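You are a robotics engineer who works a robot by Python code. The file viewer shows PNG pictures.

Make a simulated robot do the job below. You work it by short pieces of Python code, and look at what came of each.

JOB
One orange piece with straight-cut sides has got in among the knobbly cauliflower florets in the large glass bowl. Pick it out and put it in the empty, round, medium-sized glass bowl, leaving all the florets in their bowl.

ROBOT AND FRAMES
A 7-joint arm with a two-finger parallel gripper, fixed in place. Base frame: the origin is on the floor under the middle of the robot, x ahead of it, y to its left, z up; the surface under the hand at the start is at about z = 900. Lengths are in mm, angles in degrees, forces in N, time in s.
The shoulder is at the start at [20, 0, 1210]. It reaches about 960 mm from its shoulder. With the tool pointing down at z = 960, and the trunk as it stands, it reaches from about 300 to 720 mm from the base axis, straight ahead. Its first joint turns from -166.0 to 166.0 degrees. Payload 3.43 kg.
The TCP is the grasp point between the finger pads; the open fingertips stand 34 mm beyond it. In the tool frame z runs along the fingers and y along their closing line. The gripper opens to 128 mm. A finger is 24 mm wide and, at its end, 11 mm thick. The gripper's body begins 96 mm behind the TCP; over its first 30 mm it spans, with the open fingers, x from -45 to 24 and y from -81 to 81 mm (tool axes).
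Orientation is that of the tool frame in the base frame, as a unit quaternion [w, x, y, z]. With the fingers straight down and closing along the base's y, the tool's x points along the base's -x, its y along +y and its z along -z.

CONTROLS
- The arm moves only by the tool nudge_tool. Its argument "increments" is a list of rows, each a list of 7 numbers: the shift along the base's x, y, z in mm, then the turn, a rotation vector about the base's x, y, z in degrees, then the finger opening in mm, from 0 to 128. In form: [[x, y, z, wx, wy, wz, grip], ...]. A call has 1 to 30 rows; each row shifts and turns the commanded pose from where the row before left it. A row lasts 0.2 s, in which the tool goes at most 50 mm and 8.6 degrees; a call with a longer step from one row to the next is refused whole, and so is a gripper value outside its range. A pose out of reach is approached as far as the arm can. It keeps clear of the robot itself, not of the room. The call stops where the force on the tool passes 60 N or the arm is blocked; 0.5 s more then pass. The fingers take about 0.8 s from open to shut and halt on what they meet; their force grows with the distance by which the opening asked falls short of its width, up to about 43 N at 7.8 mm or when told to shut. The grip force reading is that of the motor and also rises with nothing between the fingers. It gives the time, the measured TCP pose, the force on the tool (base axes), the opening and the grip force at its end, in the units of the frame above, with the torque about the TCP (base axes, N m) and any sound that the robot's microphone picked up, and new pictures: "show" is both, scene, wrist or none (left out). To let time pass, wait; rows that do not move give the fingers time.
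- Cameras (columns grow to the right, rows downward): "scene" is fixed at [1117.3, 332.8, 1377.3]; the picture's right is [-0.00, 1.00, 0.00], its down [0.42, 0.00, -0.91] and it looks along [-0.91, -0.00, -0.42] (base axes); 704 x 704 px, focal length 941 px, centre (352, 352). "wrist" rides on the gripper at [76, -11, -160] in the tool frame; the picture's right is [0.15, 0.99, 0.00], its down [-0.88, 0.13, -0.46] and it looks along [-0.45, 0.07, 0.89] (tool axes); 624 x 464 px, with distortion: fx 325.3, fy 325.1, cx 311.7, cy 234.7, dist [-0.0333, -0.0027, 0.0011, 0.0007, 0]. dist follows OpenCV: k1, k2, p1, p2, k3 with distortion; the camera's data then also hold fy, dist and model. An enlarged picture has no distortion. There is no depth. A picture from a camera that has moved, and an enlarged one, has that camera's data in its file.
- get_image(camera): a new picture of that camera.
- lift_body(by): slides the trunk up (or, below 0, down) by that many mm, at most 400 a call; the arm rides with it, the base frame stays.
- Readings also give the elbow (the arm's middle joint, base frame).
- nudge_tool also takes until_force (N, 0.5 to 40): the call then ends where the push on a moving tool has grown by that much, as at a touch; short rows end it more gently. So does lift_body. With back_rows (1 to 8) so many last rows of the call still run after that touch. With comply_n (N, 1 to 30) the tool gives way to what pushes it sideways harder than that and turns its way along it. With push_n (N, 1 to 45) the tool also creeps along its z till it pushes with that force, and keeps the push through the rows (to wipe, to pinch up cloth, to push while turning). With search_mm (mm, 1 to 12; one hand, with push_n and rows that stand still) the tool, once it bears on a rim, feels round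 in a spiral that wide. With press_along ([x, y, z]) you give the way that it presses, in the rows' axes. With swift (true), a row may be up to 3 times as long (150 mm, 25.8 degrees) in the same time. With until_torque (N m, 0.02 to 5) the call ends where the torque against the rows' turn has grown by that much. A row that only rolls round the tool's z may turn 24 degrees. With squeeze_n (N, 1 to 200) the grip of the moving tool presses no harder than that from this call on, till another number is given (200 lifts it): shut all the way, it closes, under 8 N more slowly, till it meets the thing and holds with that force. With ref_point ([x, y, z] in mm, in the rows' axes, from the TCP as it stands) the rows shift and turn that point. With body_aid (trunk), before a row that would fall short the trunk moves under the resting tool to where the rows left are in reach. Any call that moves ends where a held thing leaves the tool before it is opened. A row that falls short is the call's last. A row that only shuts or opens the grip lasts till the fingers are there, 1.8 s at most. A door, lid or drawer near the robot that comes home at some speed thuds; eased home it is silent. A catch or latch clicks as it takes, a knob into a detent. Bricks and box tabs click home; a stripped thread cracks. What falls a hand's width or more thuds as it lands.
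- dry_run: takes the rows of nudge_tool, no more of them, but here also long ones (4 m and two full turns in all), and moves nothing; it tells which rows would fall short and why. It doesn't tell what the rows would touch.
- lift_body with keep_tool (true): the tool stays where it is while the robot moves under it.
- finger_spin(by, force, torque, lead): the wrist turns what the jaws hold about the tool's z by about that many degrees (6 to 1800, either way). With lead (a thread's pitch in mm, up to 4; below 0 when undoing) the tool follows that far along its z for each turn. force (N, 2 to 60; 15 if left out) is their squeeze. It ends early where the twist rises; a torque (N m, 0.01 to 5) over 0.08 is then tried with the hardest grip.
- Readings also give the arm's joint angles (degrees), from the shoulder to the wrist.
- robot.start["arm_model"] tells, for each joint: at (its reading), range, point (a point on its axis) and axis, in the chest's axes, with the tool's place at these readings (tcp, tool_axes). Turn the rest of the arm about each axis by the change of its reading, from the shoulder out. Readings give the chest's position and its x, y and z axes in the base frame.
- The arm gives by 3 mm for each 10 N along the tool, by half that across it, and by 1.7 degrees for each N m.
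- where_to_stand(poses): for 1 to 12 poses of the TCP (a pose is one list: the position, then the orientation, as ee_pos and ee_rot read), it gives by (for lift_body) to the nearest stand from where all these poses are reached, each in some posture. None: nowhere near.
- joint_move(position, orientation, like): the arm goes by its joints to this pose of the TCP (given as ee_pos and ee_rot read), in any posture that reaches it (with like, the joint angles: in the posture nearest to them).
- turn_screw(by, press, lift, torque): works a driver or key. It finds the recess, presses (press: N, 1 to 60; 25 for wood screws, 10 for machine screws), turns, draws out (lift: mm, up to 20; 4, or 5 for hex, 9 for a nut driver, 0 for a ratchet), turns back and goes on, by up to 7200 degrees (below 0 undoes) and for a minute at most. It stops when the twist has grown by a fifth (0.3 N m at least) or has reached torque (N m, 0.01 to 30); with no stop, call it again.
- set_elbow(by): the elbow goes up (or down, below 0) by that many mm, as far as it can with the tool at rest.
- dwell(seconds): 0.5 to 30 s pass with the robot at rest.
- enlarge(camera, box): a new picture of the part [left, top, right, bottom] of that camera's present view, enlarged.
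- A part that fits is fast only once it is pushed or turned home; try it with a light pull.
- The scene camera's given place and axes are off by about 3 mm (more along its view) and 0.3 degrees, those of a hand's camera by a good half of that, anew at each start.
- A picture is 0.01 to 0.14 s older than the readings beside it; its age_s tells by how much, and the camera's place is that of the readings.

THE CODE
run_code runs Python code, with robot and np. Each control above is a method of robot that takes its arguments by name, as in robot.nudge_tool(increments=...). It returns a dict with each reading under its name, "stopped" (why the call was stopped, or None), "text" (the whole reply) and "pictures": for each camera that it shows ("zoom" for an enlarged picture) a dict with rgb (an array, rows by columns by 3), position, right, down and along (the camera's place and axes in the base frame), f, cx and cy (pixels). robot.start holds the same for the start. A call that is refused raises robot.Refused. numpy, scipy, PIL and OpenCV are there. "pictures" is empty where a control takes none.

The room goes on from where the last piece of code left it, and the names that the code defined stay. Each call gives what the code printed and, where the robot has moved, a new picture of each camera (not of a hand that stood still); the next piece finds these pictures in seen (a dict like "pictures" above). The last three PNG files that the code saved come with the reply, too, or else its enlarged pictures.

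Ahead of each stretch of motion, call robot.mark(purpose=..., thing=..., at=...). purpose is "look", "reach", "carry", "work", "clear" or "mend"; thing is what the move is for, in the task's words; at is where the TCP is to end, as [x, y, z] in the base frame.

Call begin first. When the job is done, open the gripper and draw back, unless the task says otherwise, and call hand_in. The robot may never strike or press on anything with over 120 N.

Request:
begin()

```text
The code runs in /workdir/runs/start0.
t: 0.0
ee_pos: [328.8, 380.7, 1238.8]
ee_rot: [-0.001, 0.0, 1.0, 0.0]
ft_force: [-1.6, 0.3, 0.5]
moment: [-0.02, -0.03, 0.01]
width: 128.2
grasp_force: 0.1
joint angles: [-52.9, 17.6, -2.6, 86.9, 0.8, 75.5, 50.2]
elbow: [105.0, 111.9, 1543.5]
trunk travel left (down, up): [-273.0, 51.0]
chest position: [0.2, 0.3, 1209.9]
chest axes: [[1.0, 0.0004, 0.0], [-0.0004, 1.0, 0.0], [0.0, 0.0, 1.0]]
at 0 s; pictures: scene, wrist
```

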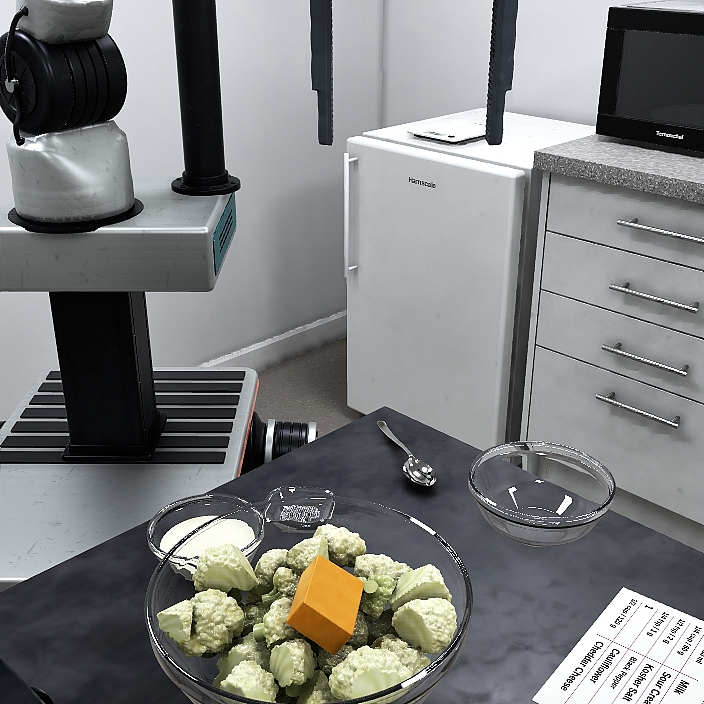

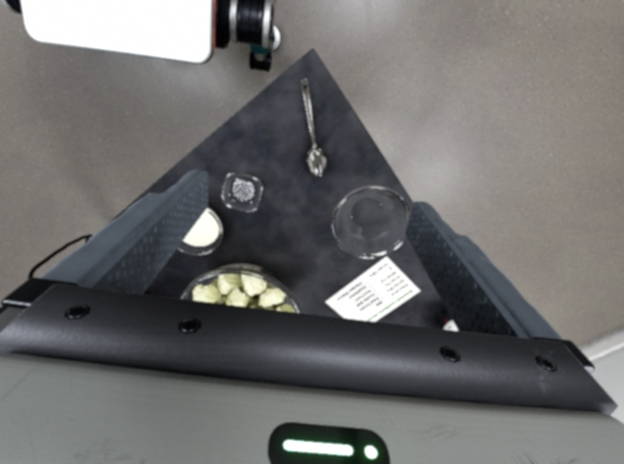

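```python
print(robot.start.keys())
for k,v in robot.start['pictures'].items():
    print(k,{a:b for a,b in v.items() if a!='rgb'})
print(robot.start['arm_model'])
z1=robot.enlarge(camera='scene',box=[250,520,410,680])
z2=robot.enlarge(camera='scene',box=[120,404,500,704])
z3=robot.enlarge(camera='wrist',box=[160,140,440,340])
print(z1['text'])
```

```text
dict_keys(['stopped', 'text', 't', 'ee_pos', 'ee_rot', 'ft_force', 'moment', 'width', 'grasp_force', 'joint angles', 'elbow', 'trunk travel left (down, up)', 'chest position', 'chest axes', 'pictures', 'arm_model'])
scene {'position': array([1117.3,  332.8, 1377.3]), 'right': array([-0.0028,  1.    ,  0.    ]), 'down': array([ 0.4191,  0.0012, -0.9079]), 'along': array([-0.9079, -0.0025, -0.4191]), 'f': 940.8, 'cx': 352.0, 'cy': 352.0, 'age_s': 0.03}
wrist {'position': array([ 254.8,  368.3, 1396.7]), 'right': array([-1.468e-01,  9.892e-01, -3.000e-04]), 'down': array([0.8806, 0.1308, 0.4553]), 'along': array([ 0.4505,  0.0666, -0.8903]), 'f': 325.3, 'cx': 311.7, 'cy': 234.7, 'fy': 325.1, 'dist': array([-0.0333, -0.0027,  0.0011,  0.0007,  0.    ]), 'model': 'radial', 'age_s': 0.034}
{'at': [-52.9, 17.58, -2.56, 86.93, 0.8, 75.51, 50.23], 'range': [[-164.0, 164.0], [-84.0, 118.0], [-147.0, 147.0], [2.0, 147.0], [-164.0, 164.0], [-115.0, 115.0], [-172.0, 172.0]], 'point': [[20.0, 0.0, -150.0], [20.0, 0.0, 0.0], [39.7, 26.0, 103.0], [107.6, 113.1, 332.3], [182.3, 203.7, 339.2], [329.6, 380.9, 279.6], [329.6, 380.9, 209.6]], 'axis': [[0.0, 0.0, -1.0], [-0.7975, 0.6033, 0.0], [0.1822, 0.2409, 0.9533], [-0.771, 0.6367, -0.0135], [0.6191, 0.7444, -0.2502], [-0.7689, 0.6394, 0.0], [0.0, 0.0001, -1.0]], 'slides': [False, False, False, False, False, False, False], 'tcp': [329.6, 380.9, 28.6], 'tool_axes': [[-1.0, -0.0004, 0.0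], [-0.0004, 1.0, 0.0001], [0.0, 0.0001, -1.0]]}
4.40 times; it has an f, cx and cy of its own
at 0 s; pictures: 002_zoom.png, 003_zoom.png, 004_zoom.png
```

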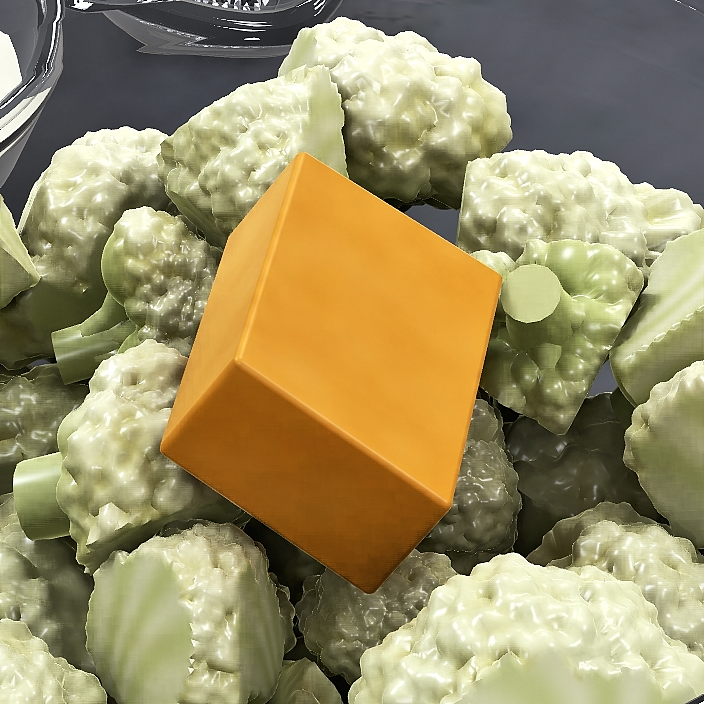

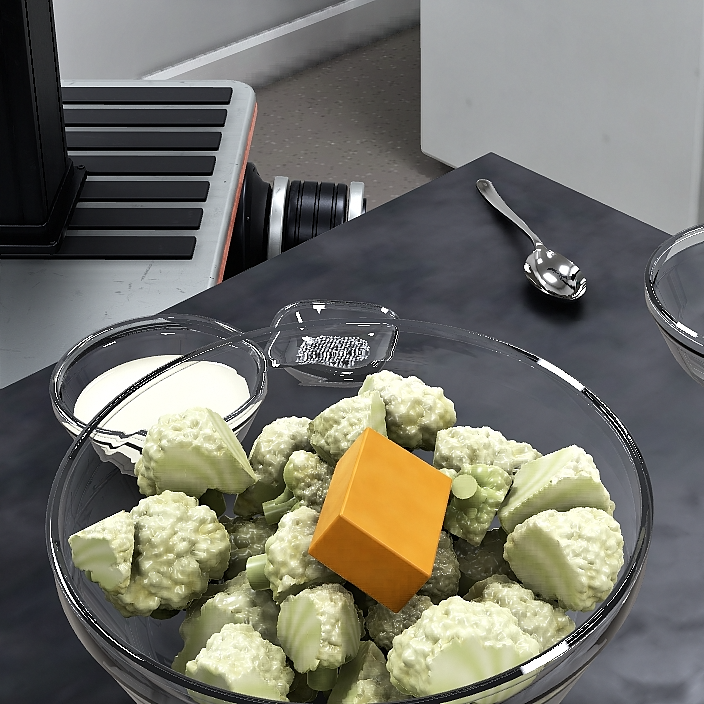

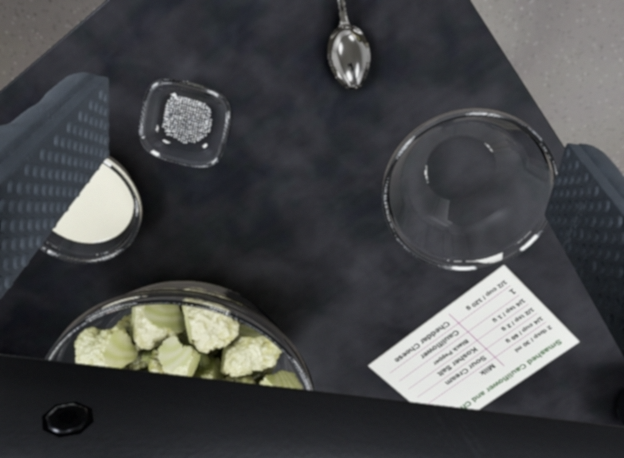

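```python
import cv2
from PIL import Image
from scipy.optimize import least_squares
from scipy.spatial.transform import Rotation as R
S0=robot.start['pictures']['scene'];W0=robot.start['pictures']['wrist']
Z1=z1['pictures']['zoom'];Z2=z2['pictures']['zoom'];Z3=z3['pictures']['zoom']
def ray(c,u,v):
    if 'dist' in c and c['dist'] is not None:
        K=np.array([[c['f'],0,c['cx']],[0,c.get('fy',c['f']),c['cy']],[0,0,1]])
        x,y=cv2.undistortPoints(np.array([[[u,v]]],float),K,np.array(c['dist']))[0,0]
    else:
        x=(u-c['cx'])/c['f'];y=(v-c['cy'])/c.get('fy',c['f'])
    d=np.array(c['along'])+x*np.array(c['right'])+y*np.array(c['down'])
    return np.array(c['position']),d/np.linalg.norm(d)
def proj(c,P):
    P=np.atleast_2d(P)-np.array(c['position'])
    z=P@np.array(c['along']);x=P@np.array(c['right'])/z;y=P@np.array(c['down'])/z
    if 'dist' in c and c['dist'] is not None:
        k1,k2,p1,p2,k3=c['dist'];r=x*x+y*y;g=1+k1*r+k2*r*r+k3*r**3
        x,y=x*g+2*p1*x*y+p2*(r+2*x*x),y*g+p1*(r+2*y*y)+2*p2*x*y
    return np.c_[c['f']*x+c['cx'],c.get('fy',c['f'])*y+c['cy']]
def onz(c,u,v,z):
    p,d=ray(c,u,v);return p+d*(z-p[2])/d[2]
def tri(*obs):
    A=np.zeros((3,3));b=np.zeros(3);rs=[ray(*o) for o in obs]
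    for p,d in rs:
        M=np.eye(3)-np.outer(d,d);A+=M;b+=M@p
    X=np.linalg.solve(A,b)
    return X,[np.linalg.norm(np.cross(X-p,d)) for p,d in rs]
np.set_printoptions(precision=3,suppress=True)
print('corner',tri((S0,386,406),(W0,312,48)))
print('spoon end',tri((S0,380,421),(W0,305,79)))
print('card',tri((S0,623,587),(Z3,503,264)))
# box: corner A = near top corner
px=dict(A=(238,361),B=(302,150),C=(503,277),D=(450,507),E=(159,449),F=(229,238),H=(370,596))
co=dict(A=(0,0,0),B=(1,0,0),C=(1,1,0),D=(0,1,0),E=(0,0,1),F=(1,0,1),H=(0,1,1))
def boxpts(p,keys):
    M=R.from_rotvec(p[3:6]).as_matrix()
    return np.array([p[:3]+M@((np.array(co[k])-.5)*p[6:9]) for k in keys])
M0=np.array([[-1,0,0],[0,1,0],[0,0,-1]]).T
for zc in (980,1000,1020):
    def res(p):
        return np.r_[(proj(Z1,boxpts(p,px))-np.array(list(px.values()))).ravel(),p[2]-zc]
    s=least_squares(res,np.r_[onz(Z1,330,370,zc),R.from_matrix(M0).as_rotvec()*.98,45,35,25])
    print(s.x,s.fun,R.from_rotvec(s.x[3:6]).as_matrix().T)
z4=robot.enlarge(camera='scene',box=[455,410,635,570]);Z4=z4['pictures']['zoom']
z5=robot.enlarge(camera='wrist',box=[310,175,430,270]);Z5=z5['pictures']['zoom']
```

```text
corner (array([228.272, 365.609, 903.415]), [np.float64(1.0924503311618312), np.float64(1.0924503311619398)])
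spoon end (array([267.025, 359.97 , 906.521]), [np.float64(0.6611407993091012), np.float64(0.6611407993090167)])
card (array([526.81 , 542.117, 902.745]), [np.float64(0.6514637411954626), np.float64(0.6514637411954534)])
[638.862 315.062 980.      0.236   2.977  -0.925  52.665  36.411  20.24 ] [-1.08   0.044  1.437 -1.999 -2.027  4.536  1.562 -2.477 -1.012  4.154
  0.812 -2.445  0.326 -1.806 -0.   ] [[-0.989  0.139 -0.059]
 [ 0.148  0.814 -0.562]
 [-0.03  -0.564 -0.825]]
[ 662.946  315.955 1000.       0.236    2.977   -0.925   50.014   34.579
   19.221] [-1.08   0.044  1.437 -1.999 -2.027  4.536  1.562 -2.477 -1.012  4.154
  0.812 -2.445  0.326 -1.806 -0.   ] [[-0.989  0.139 -0.059]
 [ 0.148  0.814 -0.562]
 [-0.03  -0.564 -0.825]]
[ 687.031  316.848 1020.       0.236    2.977   -0.925   47.363   32.746
   18.202] [-1.08   0.044  1.437 -1.999 -2.027  4.536  1.562 -2.477 -1.012  4.154
  0.812 -2.445  0.326 -1.806 -0.   ] [[-0.989  0.139 -0.059]
 [ 0.148  0.814 -0.562]
 [-0.03  -0.564 -0.825]]
at 0 s; pictures: 005_zoom.png, 006_zoom.png
```

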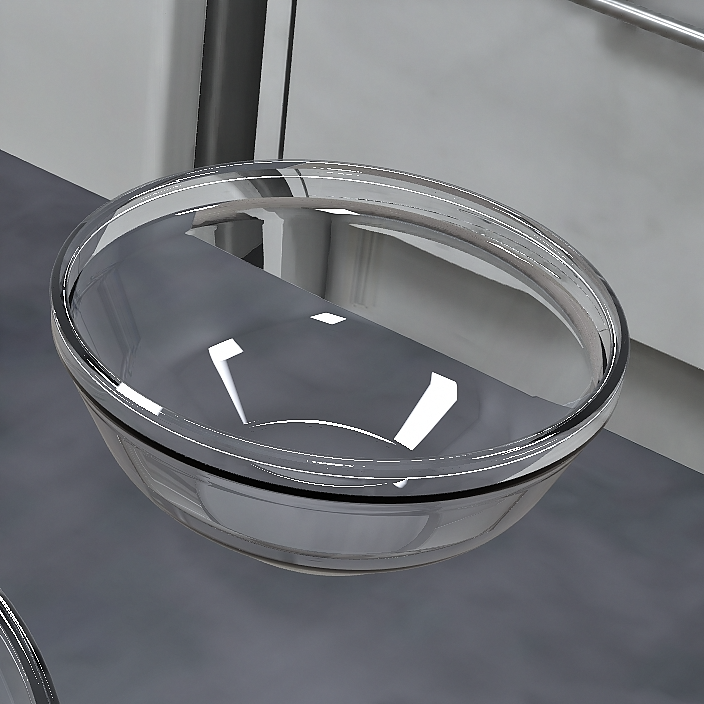

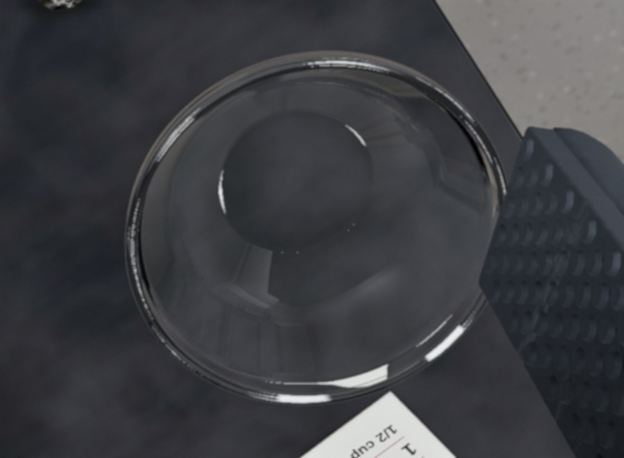

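```python
def fitrim(obs,x0):
    def res(p):
        return [np.linalg.norm(onz(c,u,v,p[2])[:2]-p[:2])-p[3] for c,pts in obs for u,v in pts]
    s=least_squares(res,x0);return s.x,s.fun
print(fitrim([(Z4,[(51,300),(100,207),(200,167),(290,160),(400,174),(500,208),(580,260),(629,345),(590,425),(500,470),(380,481),(250,462),(130,410),(70,352)]),
 (Z5,[(124,255),(150,150),(220,80),(330,51),(430,80),(490,145),(507,195),(470,328),(400,380),(305,404),(220,385),(150,330)])],[430,510,950,60]))
print(fitrim([(Z2,[(46,530),(90,420),(200,347),(350,318),(480,335),(580,385),(640,460),(654,520),(620,610),(540,670),(450,698),(200,688),(100,625)]),
 (Z3,[(46,357),(80,322),(130,294),(185,284),(240,300),(285,338),(312,385)])],[650,290,1000,100]))
```

```text
(array([448.932, 487.841, 952.265,  61.267]), array([-1.456,  0.012,  1.676,  1.784,  0.951,  0.096, -0.44 , -0.064,
        0.608,  1.835,  1.463,  0.976,  0.097, -0.981, -0.627, -0.118,
        0.731,  0.151, -1.083, -1.818, -1.468,  0.241, -0.595, -0.392,
       -1.143, -0.435]))
(array([633.206, 305.506, 988.813, 102.818]), array([ 1.839,  1.937,  2.011,  1.029, -0.365, -1.715, -1.726,  0.133,
        2.206,  1.654, -0.429, -0.331, -0.962, -2.049, -5.804, -1.617,
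        4.613,  3.645, -1.542, -2.528]))
at 0 s; pictures: none, as the robot has not moved
```

```python
def q2R(q): return R.from_quat([q[1],q[2],q[3],q[0]])
def R2q(r):
    x,y,z,w=r.as_quat();return [w,x,y,z]
cur=robot.start
Rd=R.from_matrix(np.diag([-1,1,-1.]))
Rg=R.from_euler('z',82,degrees=True)*Rd
def rows_to(p0,R0,p1,R1,g0,g1,n,ease=True):
    s=np.linspace(0,1,n+1)
    if ease: s=0.5*s+0.5*(3*s**2-2*s**3)
    rv=(R1*R0.inv()).as_rotvec(degrees=True);d=np.array(p1,float)-np.array(p0,float)
    return [[*map(float,d*(s[i+1]-s[i])),*map(float,rv*(s[i+1]-s[i])),float(g0+(g1-g0)*s[i+1])] for i in range(n)]
rows=rows_to(cur['ee_pos'],q2R(cur['ee_rot']),[632,315,1090],Rg,128,76,14)
r2=rows+[[0,0,-45,0,0,0,76],[0,0,-45,0,0,0,76]]
print(robot.dry_run(increments=r2)['text'])
print(robot.where_to_stand(poses=[[632,315,1090,*R2q(Rg)],[640,315,1000,*R2q(Rg)],[449,488,945,*R2q(Rg)]])['text'])
print(robot.where_to_stand(poses=[[665,316,1020,*R2q(Rg)]])['text'])
```

```text
every row is in reach
by: None
by: None
at 0 s; pictures: scene, wrist
```

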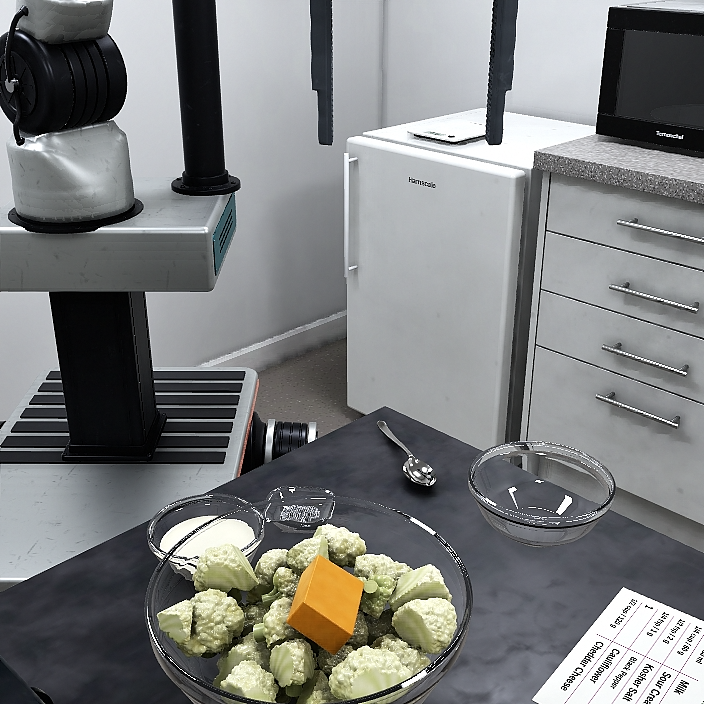

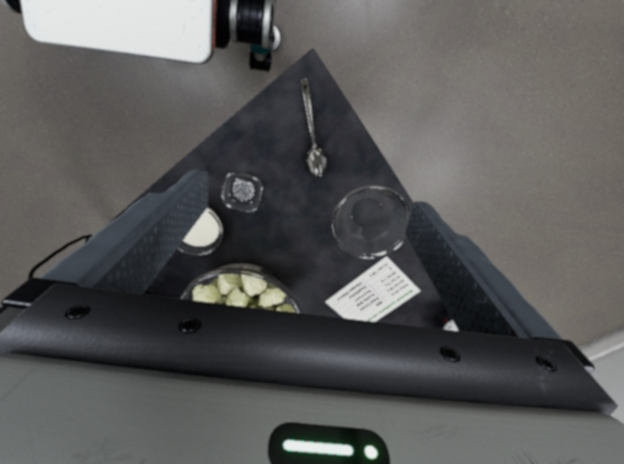

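```python
a=np.array([-0.989,0.139,-0.059]);a/=np.linalg.norm(a)
def Rtool(a,tilt):
    y=a/np.linalg.norm(a);z=np.array([0,0,-1.]);z=z-y*(z@y);z/=np.linalg.norm(z);x=np.cross(y,z)
    return R.from_rotvec(y*tilt,degrees=True)*R.from_matrix(np.c_[x,y,z])
for ctr in ([625,314.5,968],[640,315,980],[655,316,993]):
  for t in (0,8,15,22,34):
    Rt=Rtool(a,t);zt=Rt.as_matrix()[:,2]
    pg=np.array(ctr)-zt*28;pp=pg-zt*70
    rr=rows_to(cur['ee_pos'],q2R(cur['ee_rot']),pp,Rt,128,76,16)+rows_to(pp,Rt,pg,Rt,76,76,3)
    print(ctr,t,zt,robot.dry_run(increments=rr)['text'])
```

```text
[625, 314.5, 968] 0 [ 0.058 -0.008 -0.998] every row is in reach
[625, 314.5, 968] 8 [ 0.038 -0.146 -0.989] every row is in reach
[625, 314.5, 968] 15 [ 0.02  -0.264 -0.964] would fall short: row 15, 16 (row 15: the arm is stretched; short by 16.0 mm and 4.0 degrees; another posture of the arm reaches the last pose; with body_aid the robot looks for a place from which the rows are in reach)
[625, 314.5, 968] 22 [ 0.002 -0.379 -0.926] would fall short: row 12, 13, 14, 15, 16 (row 12: the arm is stretched; short by 6.0 mm and 1.0 degrees; no clear posture reaches the last pose from here; it does with the tool turned by [-5.0, -27.0, 11.0] degrees about the base axes; with body_aid the robot looks for a place from which the rows are in reach)
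[625, 314.5, 968] 34 [-0.029 -0.561 -0.828] would fall short: row 10, 11, 12, 13, 14, 15, 16 (row 10: joint 6 at its end (1 is at the shoulder); short by 14.0 mm and 3.0 degrees; no clear posture reaches the last pose from here; it does with the tool turned by [18.0, -20.0, 13.0] degrees about the base axes; with body_aid the robot looks for a place from which the rows are in reach)
[640, 315, 980] 0 [ 0.058 -0.008 -0.998] every row is in reach
[640, 315, 980] 8 [ 0.038 -0.146 -0.989] would fall short: row 16 (row 16: the arm is stretched; short by 7.0 mm and 2.0 degrees; another posture of the arm reaches the last pose; with body_aid the robot looks for a place from which the rows are in reach)
[640, 315, 980] 15 [ 0.02  -0.264 -0.964] would fall short: row 13, 14, 15, 16 (row 13: the arm is stretched; short by 5.0 mm and 1.0 degrees; no clear posture reaches the last pose from here; it does with the tool turned by [9.0, -12.0, 3.0] degrees about the base axes; with body_aid the robot looks for a place from which the rows are in reach)
[640, 315, 980] 22 [ 0.002 -0.379 -0.926] would fall short: row 12, 13, 14, 15, 16 (row 12: the arm is stretched; short by 24.0 mm and 5.0 degrees; no clear posture reaches the last pose from here; it does with the tool turned by [-5.0, -27.0, 11.0] degrees about the base axes; with body_aid the robot looks for a place from which the rows are in reach)
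[640, 315, 980] 34 [-0.029 -0.561 -0.828] would fall short: row 10, 11, 12, 13, 14, 15, 16 (row 10: joint 6 at its end (1 is at the shoulder); short by 26.0 mm and 6.0 degrees; no clear posture reaches the last pose from here; it does with the tool turned by [18.0, -20.0, 13.0] degrees about the base axes; with body_aid the robot looks for a place from which the rows are in reach)
[655, 316, 993] 0 [ 0.058 -0.008 -0.998] every row is in reach
[655, 316, 993] 8 [ 0.038 -0.146 -0.989] would fall short: row 14, 15, 16 (row 14: the arm is stretched; short by 4.0 mm and 1.0 degrees; no clear posture reaches the last pose from here; it does with the tool turned by [9.0, -12.0, 2.0] degrees about the base axes; with body_aid the robot looks for a place from which the rows are in reach)
[655, 316, 993] 15 [ 0.02  -0.264 -0.964] would fall short: row 12, 13, 14, 15, 16 (row 12: the arm is stretched; short by 4.0 mm and 1.0 degrees; no clear posture reaches the last pose from here; it does with the tool turned by [-4.0, -29.0, 8.0] degrees about the base axes; with body_aid the robot looks for a place from which the rows are in reach)
[655, 316, 993] 22 [ 0.002 -0.379 -0.926] would fall short: row 11, 12, 13, 14, 15, 16 (row 11: the arm is stretched; short by 17.0 mm and 4.0 degrees; no clear posture reaches the last pose from here; it does with the tool turned by [18.0, -22.0, 9.0] degrees about the base axes; with body_aid the robot looks for a place from which the rows are in reach)
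[655, 316, 993] 34 [-0.029 -0.561 -0.828] would fall short: row 9, 10, 11, 12, 13, 14, 15, 16 (row 9: joint 6 at its end (1 is at the shoulder); short by 9.0 mm and 2.0 degrees; no clear posture reaches the last pose from here; with body_aid the robot looks for a place from which the rows are in reach)
at 0 s; pictures: scene, wrist
```

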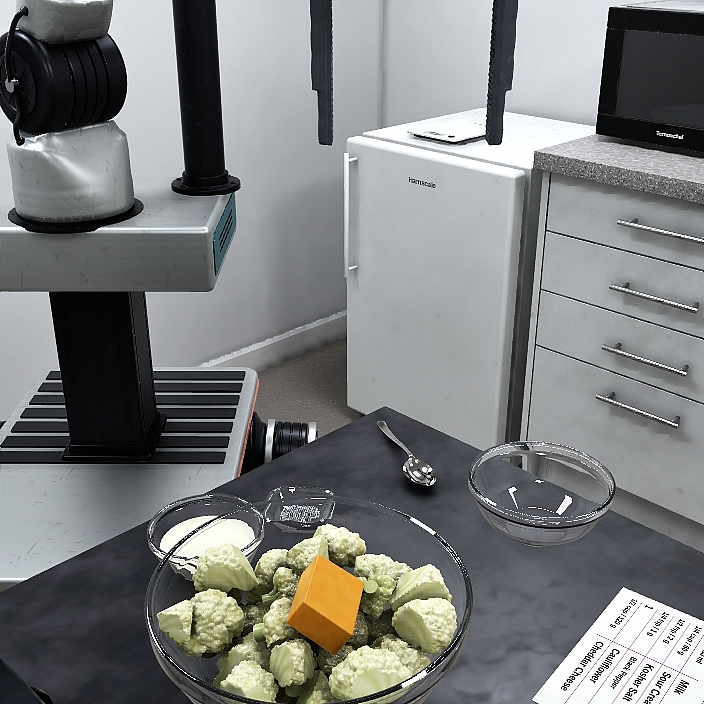

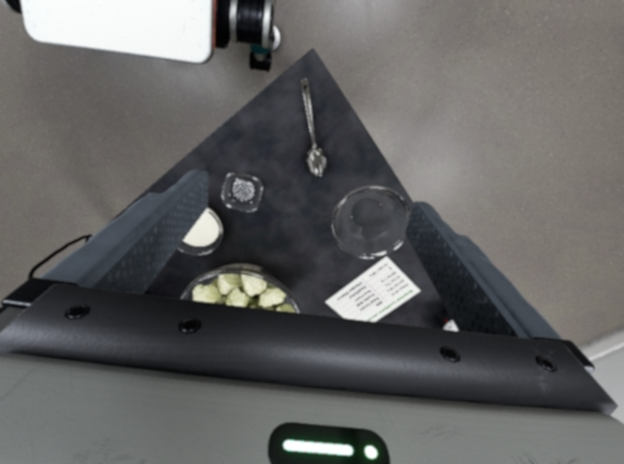

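```python
Rg=Rtool(a,0);zt=Rg.as_matrix()[:,2]
pg=np.array([639,315,980.])-zt*28;pp=pg-zt*62
robot.mark(purpose='reach',thing='orange piece',at=[float(v) for v in pg])
cur=robot.nudge_tool(increments=rows_to(cur['ee_pos'],q2R(cur['ee_rot']),pp,Rg,128,74,15),show='both')
print(pp,cur['text'])
W1=cur['pictures']['wrist']
u,v=proj(W1,[639,315,980])[0];print(u,v)
Z6=robot.enlarge(camera='wrist',box=[int(u-80),int(v-60),int(u+80),int(v+60)])['pictures']['zoom']
```

```text
[ 633.744  315.739 1069.843] t: 3.6
ee_pos: [634.1, 313.9, 1068.9]
ee_rot: [0.02, -0.655, 0.755, -0.022]
ft_force: [-1.1, 0.1, -0.5]
moment: [0.01, 0.01, 0.0]
width: 73.6
grasp_force: 0.1
joint angles: [-24.5, 59.6, 8.8, 43.4, -9.9, 74.8, -50.7]
elbow: [316.6, 141.5, 1361.4]
joints allow a turn about the tool's z of: [240.0, -130.0]
trunk travel left (down, up): [-273.0, 51.0]
chest position: [0.1, 0.2, 1209.9]
chest axes: [[1.0, 0.0, 0.0001], [0.0, 1.0, 0.0001], [-0.0001, -0.0001, 1.0]]
313.15146390896837 179.7752417367073
at 4 s; pictures: scene, wrist, 028_zoom.png
```

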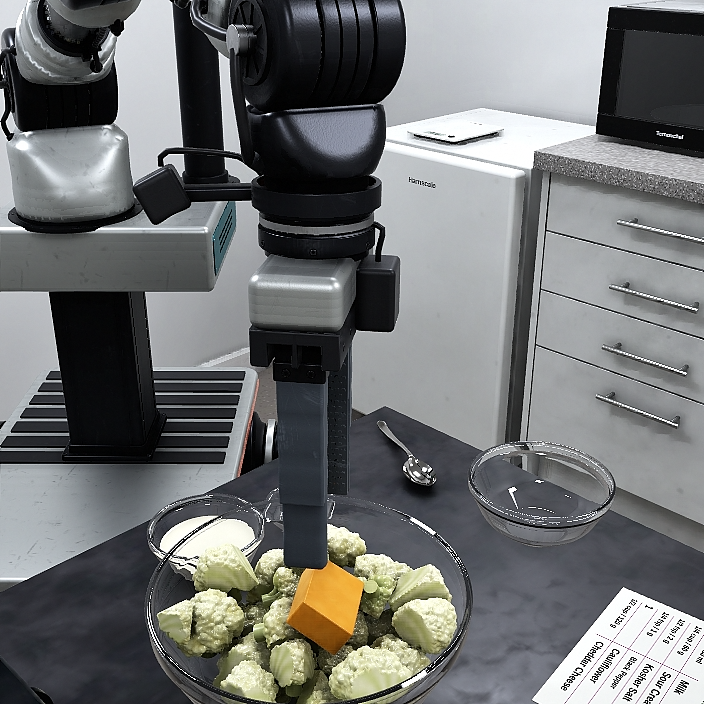

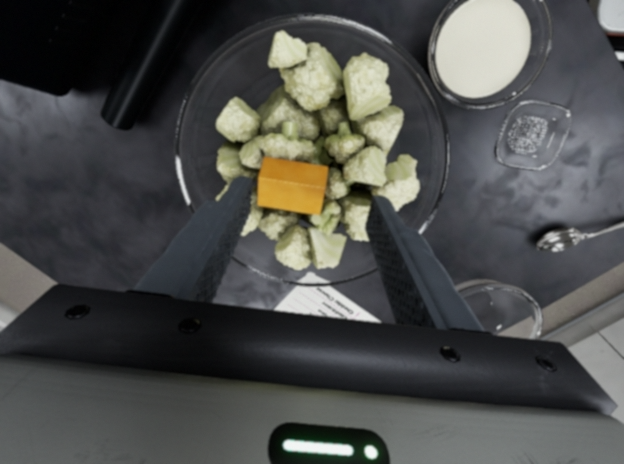

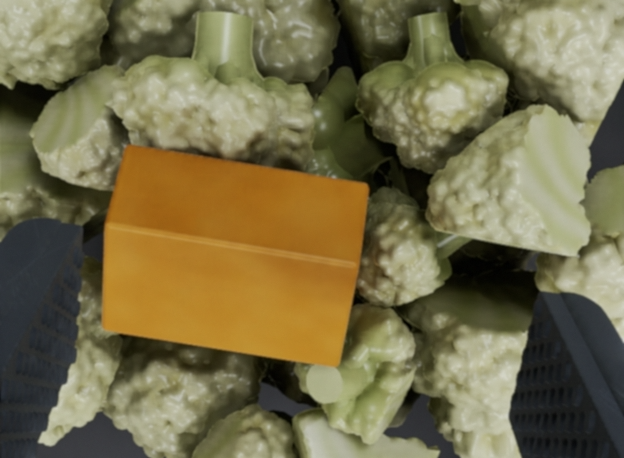

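```python
pw=dict(A=(105,224),B=(360,264),C=(340,367),D=(102,330),E=(126,144),F=(369,183))
for k in pw: print(k,tri((Z1,*px[k]),(Z6,*pw[k])))
def res(p):
    return np.r_[(proj(Z1,boxpts(p,px)+p[9:12])-np.array(list(px.values()))).ravel(),(proj(Z6,boxpts(p,pw))-np.array(list(pw.values()))).ravel(),p[9:12]*1.5]
s=least_squares(res,np.r_[650,315,990,0.236,2.977,-0.925,51,35,20,0,0,0]);B=s.x
print(B,s.fun);MB=R.from_rotvec(B[3:6]).as_matrix();print(MB.T)
co['G']=(1,1,1)
print(dict(zip(co,boxpts(B,co))))
print('stem',tri((Z1,531,293),(Z6,324,383)))
print('floret near end',tri((Z1,145,620),(Z6,75,110)))
print('floret far',tri((Z1,322,70),(Z6,580,250)))
print('stem left',tri((Z1,20,465),(Z6,224,14)))
Z7=robot.enlarge(camera='wrist',box=[200,110,400,270])['pictures']['zoom']
Z8=robot.enlarge(camera='scene',box=[230,504,430,704])['pictures']['zoom']
```

```text
A (array([ 675.635,  303.865, 1011.279]), [np.float64(0.5404923899159557), np.float64(0.5404923899159205)])
B (array([ 628.761,  310.683, 1010.644]), [np.float64(0.4406262471766345), np.float64(0.44062624717666665)])
C (array([632.623, 339.769, 991.082]), [np.float64(0.47078984138440316), np.float64(0.47078984138422303)])
D (array([682.174, 332.306, 992.2  ]), [np.float64(0.5849526404610593), np.float64(0.5849526404611064)])
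E (array([674.197, 292.846, 995.063]), [np.float64(0.6713564673221037), np.float64(0.6713564673221131)])
F (array([627.636, 299.829, 994.062]), [np.float64(0.5425396246220431), np.float64(0.5425396246219708)])
[654.072 317.084 991.903   0.239   3.014  -0.929  48.516  35.318  20.009
   0.064  -1.44    0.722] [-1.503  1.248  1.591 -0.55  -0.237  4.897  1.848 -3.306 -1.623  3.927
  0.315 -1.598  0.161 -4.272 -3.186 -0.169  1.838  1.93  -3.059 -0.765
  5.903 -0.048 -3.76  -1.778  2.53   0.287  0.096 -2.16   1.082]
[[-0.988  0.15  -0.024]
 [ 0.138  0.816 -0.561]
 [-0.065 -0.558 -0.827]]
{'A': array([ 676.257,  304.603, 1010.675]), 'B': array([ 628.307,  311.901, 1009.501]), 'C': array([633.18 , 340.727, 989.686]), 'D': array([681.13 , 333.429, 990.86 ]), 'E': array([674.964, 293.441, 994.119]), 'F': array([627.014, 300.739, 992.945]), 'H': array([679.836, 322.268, 974.305]), 'G': array([631.886, 329.565, 973.131])}
stem (array([635.922, 343.728, 990.807]), [np.float64(0.3993728023440622), np.float64(0.39937280234409195)])
floret near end (array([687.783, 290.84 , 977.329]), [np.float64(0.15059565348672507), np.float64(0.15059565348665738)])
floret far (array([586.167, 312.194, 993.959]), [np.float64(0.6034745510623156), np.float64(0.6034745510621025)])
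stem left (array([656.943, 271.425, 977.159]), [np.float64(0.580298732244626), np.float64(0.5802987322445439)])
at 4 s; pictures: 030_zoom.png, 031_zoom.png
```

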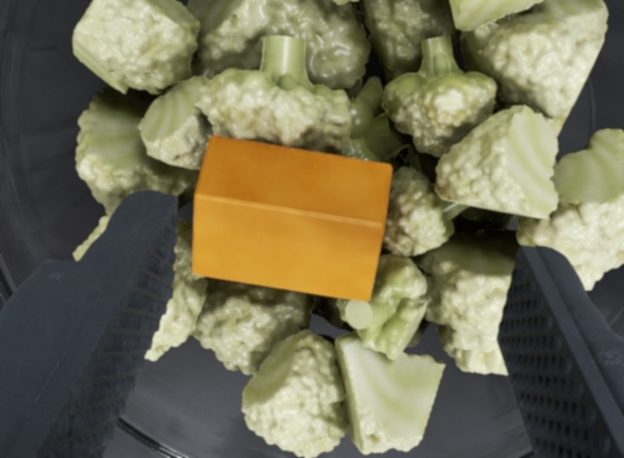

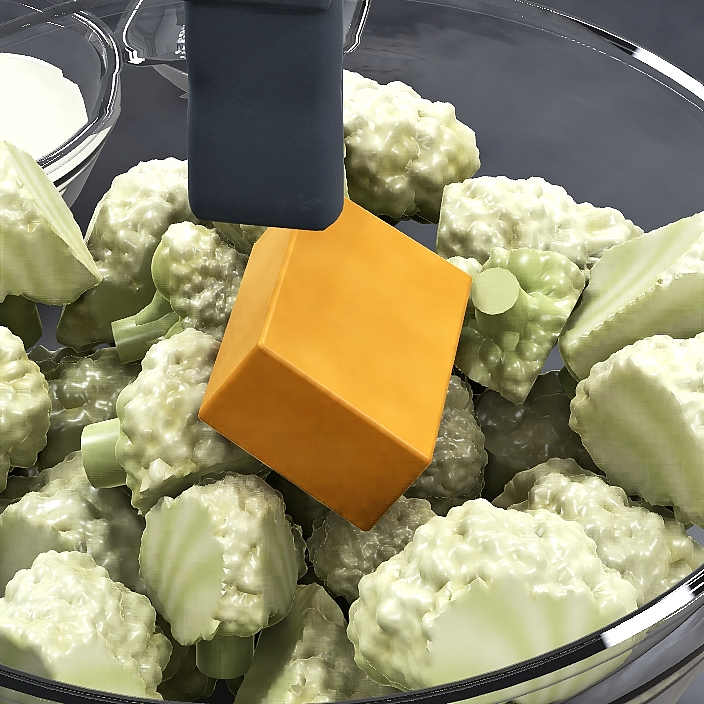

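```python
a2=np.array([-0.988,0.15,-0.035]);Rg=Rtool(a2,2);zt=Rg.as_matrix()[:,2]
tip=np.array([653.8,314.3,987.0]);pg=tip-34*zt
p0=np.array(cur['ee_pos']);d=pg-p0
rv=(Rg*q2R(cur['ee_rot']).inv()).as_rotvec(degrees=True)
fx=[.35,.4,.2,.05,0,0,0];fz=[.08,.13,.19,.2,.18,.14,.08]
rows=[[float(d[0]*x),float(d[1]*x),float(d[2]*z),*map(float,rv*x),66] for x,z in zip(fx,fz)]
print(pg,rv,robot.dry_run(increments=rows)['text'])
if 'every row' in robot.dry_run(increments=rows)['text']:
    robot.mark(purpose='reach',thing='orange piece',at=[float(v) for v in pg])
    cur=robot.nudge_tool(increments=rows,until_force=6,show='both');print(cur['text'])
    Z9=robot.enlarge(camera='wrist',box=[210,150,410,300])['pictures']['zoom']
    Z10=robot.enlarge(camera='scene',box=[230,504,430,704])['pictures']['zoom']
```

```text
[ 652.802  315.652 1020.958] [-1.851  1.688 -0.615] every row is in reach
t: 6.4
ee_pos: [652.5, 317.9, 1022.6]
ee_rot: [-0.002, -0.651, 0.759, -0.026]
ft_force: [1.9, 1.3, 1.5]
moment: [0.03, 0.05, -0.05]
width: 66.3
grasp_force: 0.1
joint angles: [-26.0, 72.8, 7.9, 24.8, -10.6, 82.4, -51.5]
elbow: [335.7, 162.1, 1281.7]
joints allow a turn about the tool's z of: [230.0, -120.0]
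trunk travel left (down, up): [-273.0, 51.0]
chest position: [0.2, 0.3, 1209.9]
chest axes: [[1.0, 0.0, 0.0], [0.0, 1.0, 0.0], [0.0, 0.0, 1.0]]
at 6 s; pictures: scene, wrist, 035_zoom.png, 036_zoom.png
```

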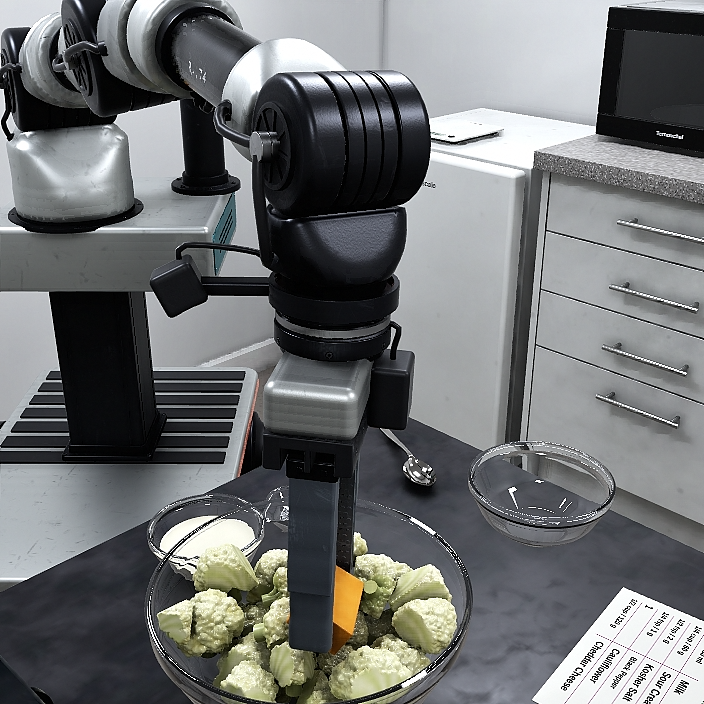

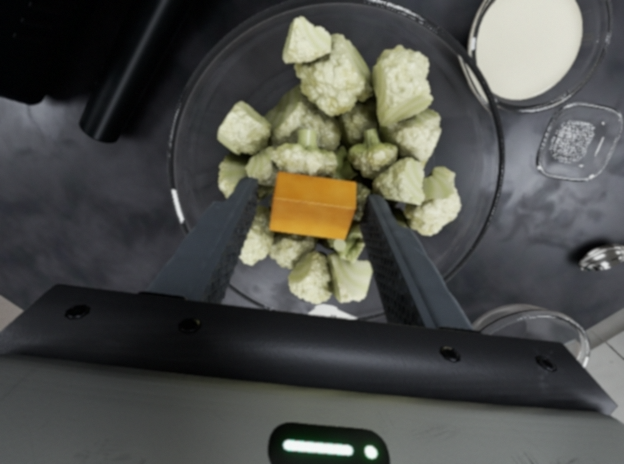

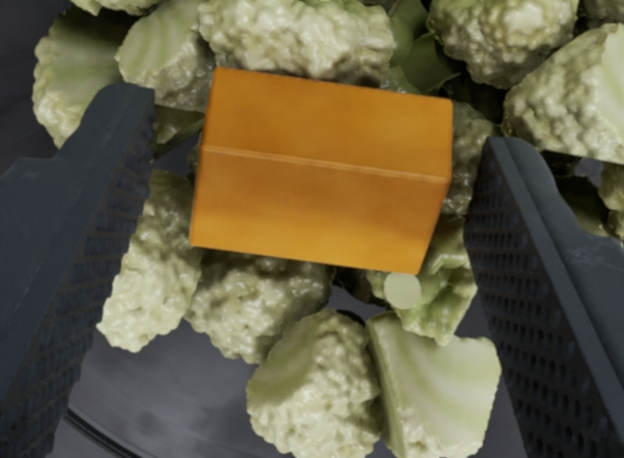

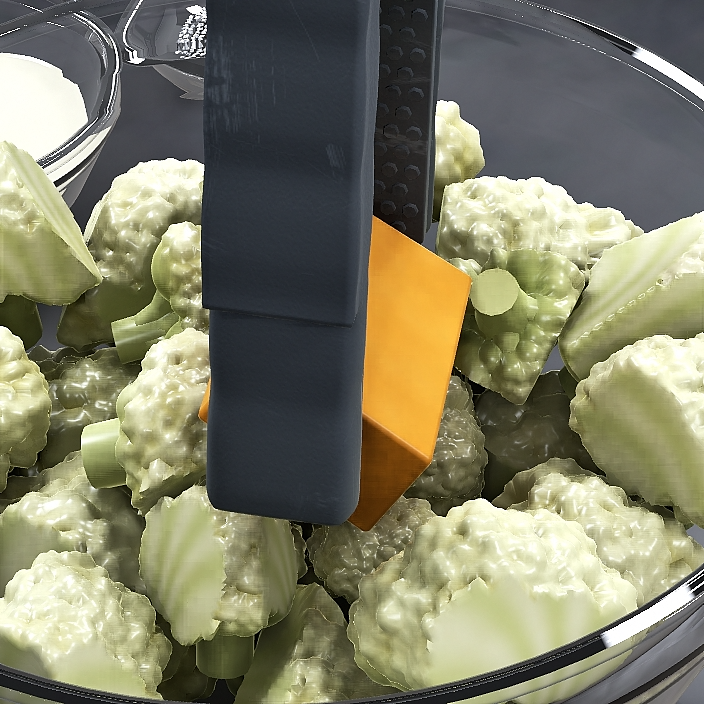

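```python
robot.mark(purpose='reach',thing='orange piece',at=[float(v) for v in cur['ee_pos']])
cur=robot.nudge_tool(increments=[[0,0,0,0,0,0,0]],squeeze_n=14,show='both');print(cur['text'])
Z9=robot.enlarge(camera='wrist',box=[210,150,410,300])['pictures']['zoom']
Z10=robot.enlarge(camera='scene',box=[230,504,430,704])['pictures']['zoom']
```

```text
t: 8.1
ee_pos: [652.6, 317.5, 1021.3]
ee_rot: [-0.004, -0.651, 0.759, -0.025]
ft_force: [-0.5, 0.8, -0.2]
mean force: [0.27, -0.04, 0.39]
moment: [0.01, 0.02, 0.02]
width: 49.1
grasp_force: 12.3
joint angles: [-26.0, 72.8, 7.9, 24.8, -10.6, 82.4, -51.5]
elbow: [335.7, 162.1, 1281.7]
joints allow a turn about the tool's z of: [230.0, -120.0]
trunk travel left (down, up): [-273.0, 51.0]
chest position: [0.2, 0.3, 1209.9]
chest axes: [[1.0, 0.0, 0.0], [0.0, 1.0, 0.0], [0.0, 0.0, 1.0]]
at 8 s; pictures: scene, wrist, 039_zoom.png, 040_zoom.png
```

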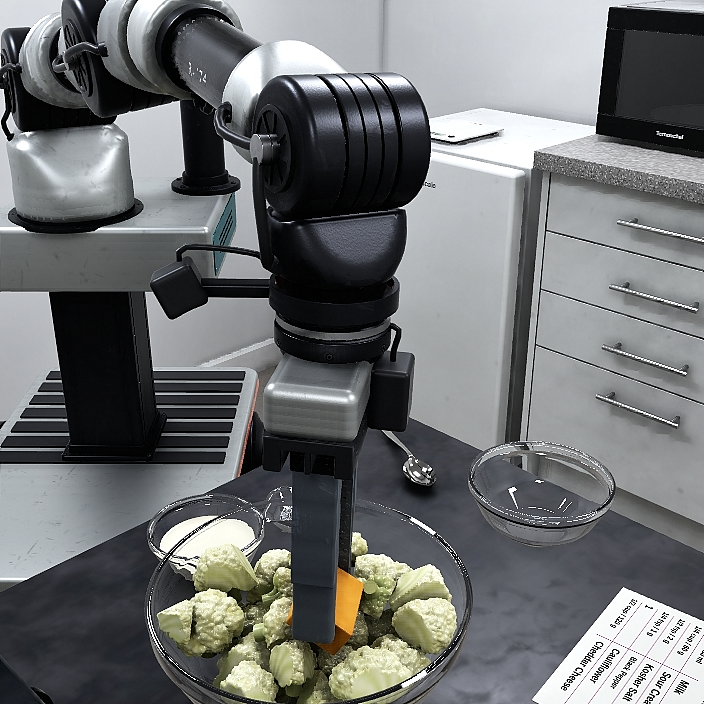

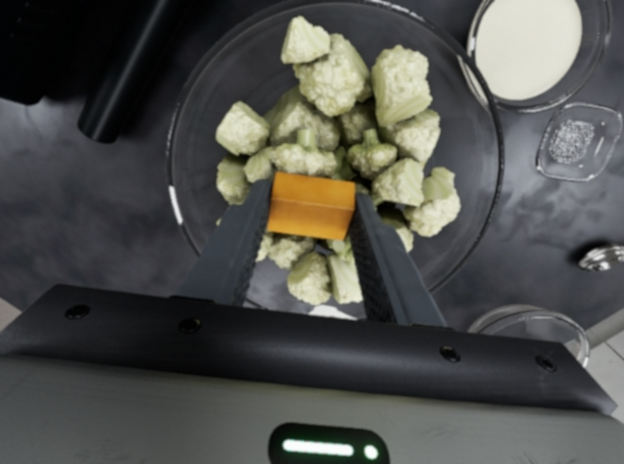

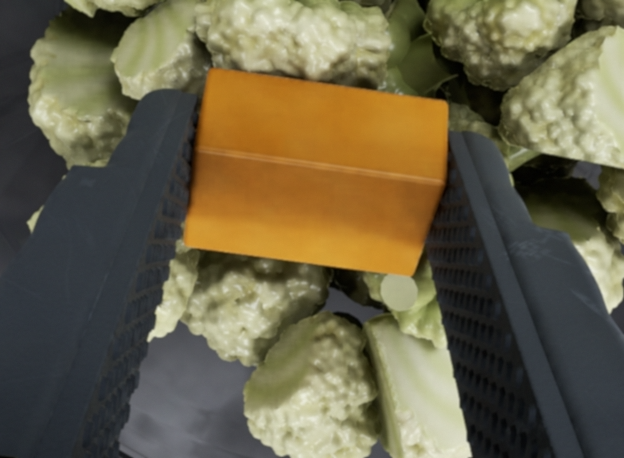

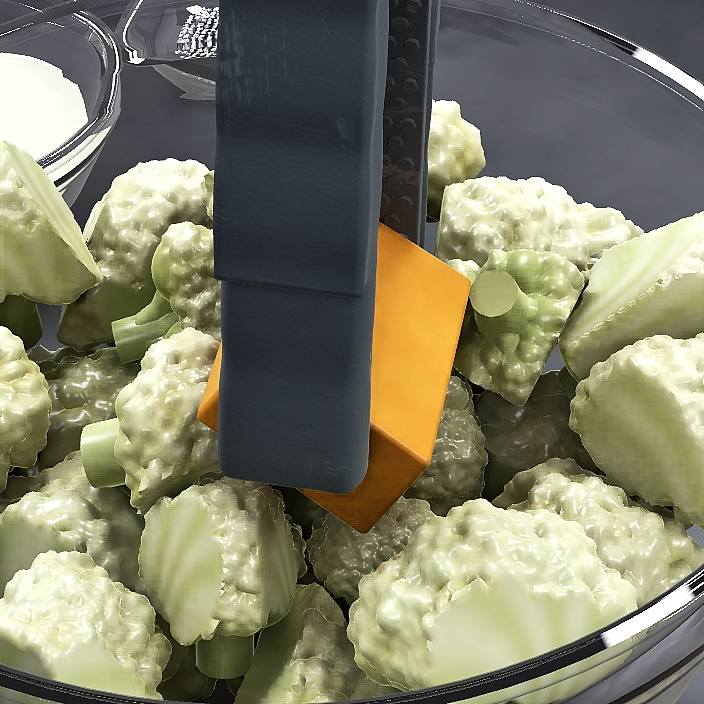

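```python
sil=[(75,385),(100,440),(125,475),(160,512),(200,538),(250,562),(300,574),(330,576),(400,570),(460,555),(500,535),(540,505),(570,465),(600,430)]
cb=np.array([449,487.8])
for z in range(900,952,4):
    dd=[np.linalg.norm(onz(Z4,u,v,z)[:2]-cb) for u,v in sil];print(z,round(min(dd[:7]),1),round(min(dd[7:]),1))
print([ (onz(Z5,u,v,906)[:2]-cb) for u,v in [(219,190),(300,112),(370,170),(285,252)]])
print([ (onz(Z4,u,v,906)[:2]-cb) for u,v in [(250,425),(320,421),(395,443)]])
Rc=q2R(cur['ee_rot']);pc=np.array(cur['ee_pos'])
blk_t=Rc.inv().apply(boxpts(B,co)-pc);print(blk_t,blk_t.mean(0))
for t in (2,-5,-10,-15):
    Rp=Rtool(np.array([-0.988,0.15,0]),t)
    bb=Rp.apply(blk_t);ff=Rp.apply([[12,0,34],[-12,0,34]])
    print(t,bb[:,2].min(),bb.mean(0),ff[:,2]-bb[:,2].min(),np.degrees(np.arccos(-(Rp*Rc.inv()).apply(MB[:,2])[2])))
```

```text
900 23.2 22.9
904 28.7 28.4
908 34.3 33.9
912 39.2 38.6
916 43.7 43.5
920 46.6 47.4
924 49.5 50.6
928 51.6 52.9
932 53.7 54.0
936 54.7 55.7
940 56.5 58.0
944 58.7 59.7
948 61.6 61.6
[array([  7.199, -24.632]), array([-24.567,  -3.585]), array([-7.598, 24.649]), array([26.909,  2.882])]
[array([-24.756, -10.279]), array([-26.379,   5.721]), array([-17.809,  20.924])]
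[[  8.711 -24.978  11.794]
 [  8.786  23.536  11.382]
 [-21.189  23.741  30.057]
 [-21.265 -24.773  30.468]
 [ 19.292 -24.851  28.775]
 [ 19.367  23.664  28.364]
 [-10.684 -24.646  47.45 ]
 [-10.609  23.869  47.039]] [-0.949 -0.555 29.416]
2 -47.79431150023049 [  0.537  -0.161 -29.432] [14.234 13.396] 33.92700043933781
-5 -46.338622218680335 [  1.075   3.386 -29.222] [11.422 13.514] 26.927561640516707
-10 -44.87422697892948 [  1.456   5.891 -28.805] [ 9.307 13.475] 21.928161492188025
-15 -43.06831177606992 [  1.829   8.35  -28.168] [ 7.121 13.333] 16.929094432637935
at 8 s; pictures: none, as the robot has not moved
```

```python
from scipy.interpolate import PchipInterpolator
Rp=Rtool(np.array([-0.988,0.15,0]),-1)
way=np.array([pc,pc+[-2,-1,28],pc+[-18,6,56],[590,358,1088],[510,432,1078],[462,476,1048],[449,489,1005]])
L=np.r_[0,np.cumsum(np.linalg.norm(np.diff(way,axis=0),axis=1))];f=PchipInterpolator(L/L[-1],way)
n=18;s=np.linspace(0,1,n+1);s=0.3*s+0.7*(3*s**2-2*s**3);P=f(s)
rv=(Rp*Rc.inv()).as_rotvec(degrees=True);sr=np.clip((s-0.08)/0.8,0,1)
rows=[[*map(float,P[i+1]-P[i]),*map(float,rv*(sr[i+1]-sr[i])),0] for i in range(n)]
t=robot.dry_run(increments=rows)['text'];print(t)
if 'every row' in t:
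    robot.mark(purpose='carry',thing='orange piece',at=[449,489,953])
    cur=robot.nudge_tool(increments=rows,show='both');print(cur['text'])
    W2=cur['pictures']['wrist']
    Z11=robot.enlarge(camera='wrist',box=[180,100,440,295])['pictures']['zoom']
    Z12=robot.enlarge(camera='scene',box=[455,390,635,570])['pictures']['zoom']
```

```text
every row is in reach
t: 12.3
ee_pos: [449.9, 489.4, 1004.5]
ee_rot: [0.008, -0.653, 0.757, 0.007]
ft_force: [-0.1, 0.2, 0.1]
moment: [0.03, 0.04, 0.0]
width: 49.1
grasp_force: 11.9
joint angles: [-43.2, 56.2, 10.4, 61.2, -9.0, 62.4, -28.5]
elbow: [249.4, 223.3, 1378.9]
joints allow a turn about the tool's z of: [230.0, -160.0]
trunk travel left (down, up): [-273.0, 51.0]
chest position: [0.2, 0.3, 1209.9]
chest axes: [[1.0, 0.0, 0.0], [0.0, 1.0, 0.0], [0.0, 0.0, 1.0]]
at 12 s; pictures: scene, wrist, 044_zoom.png, 045_zoom.png
```

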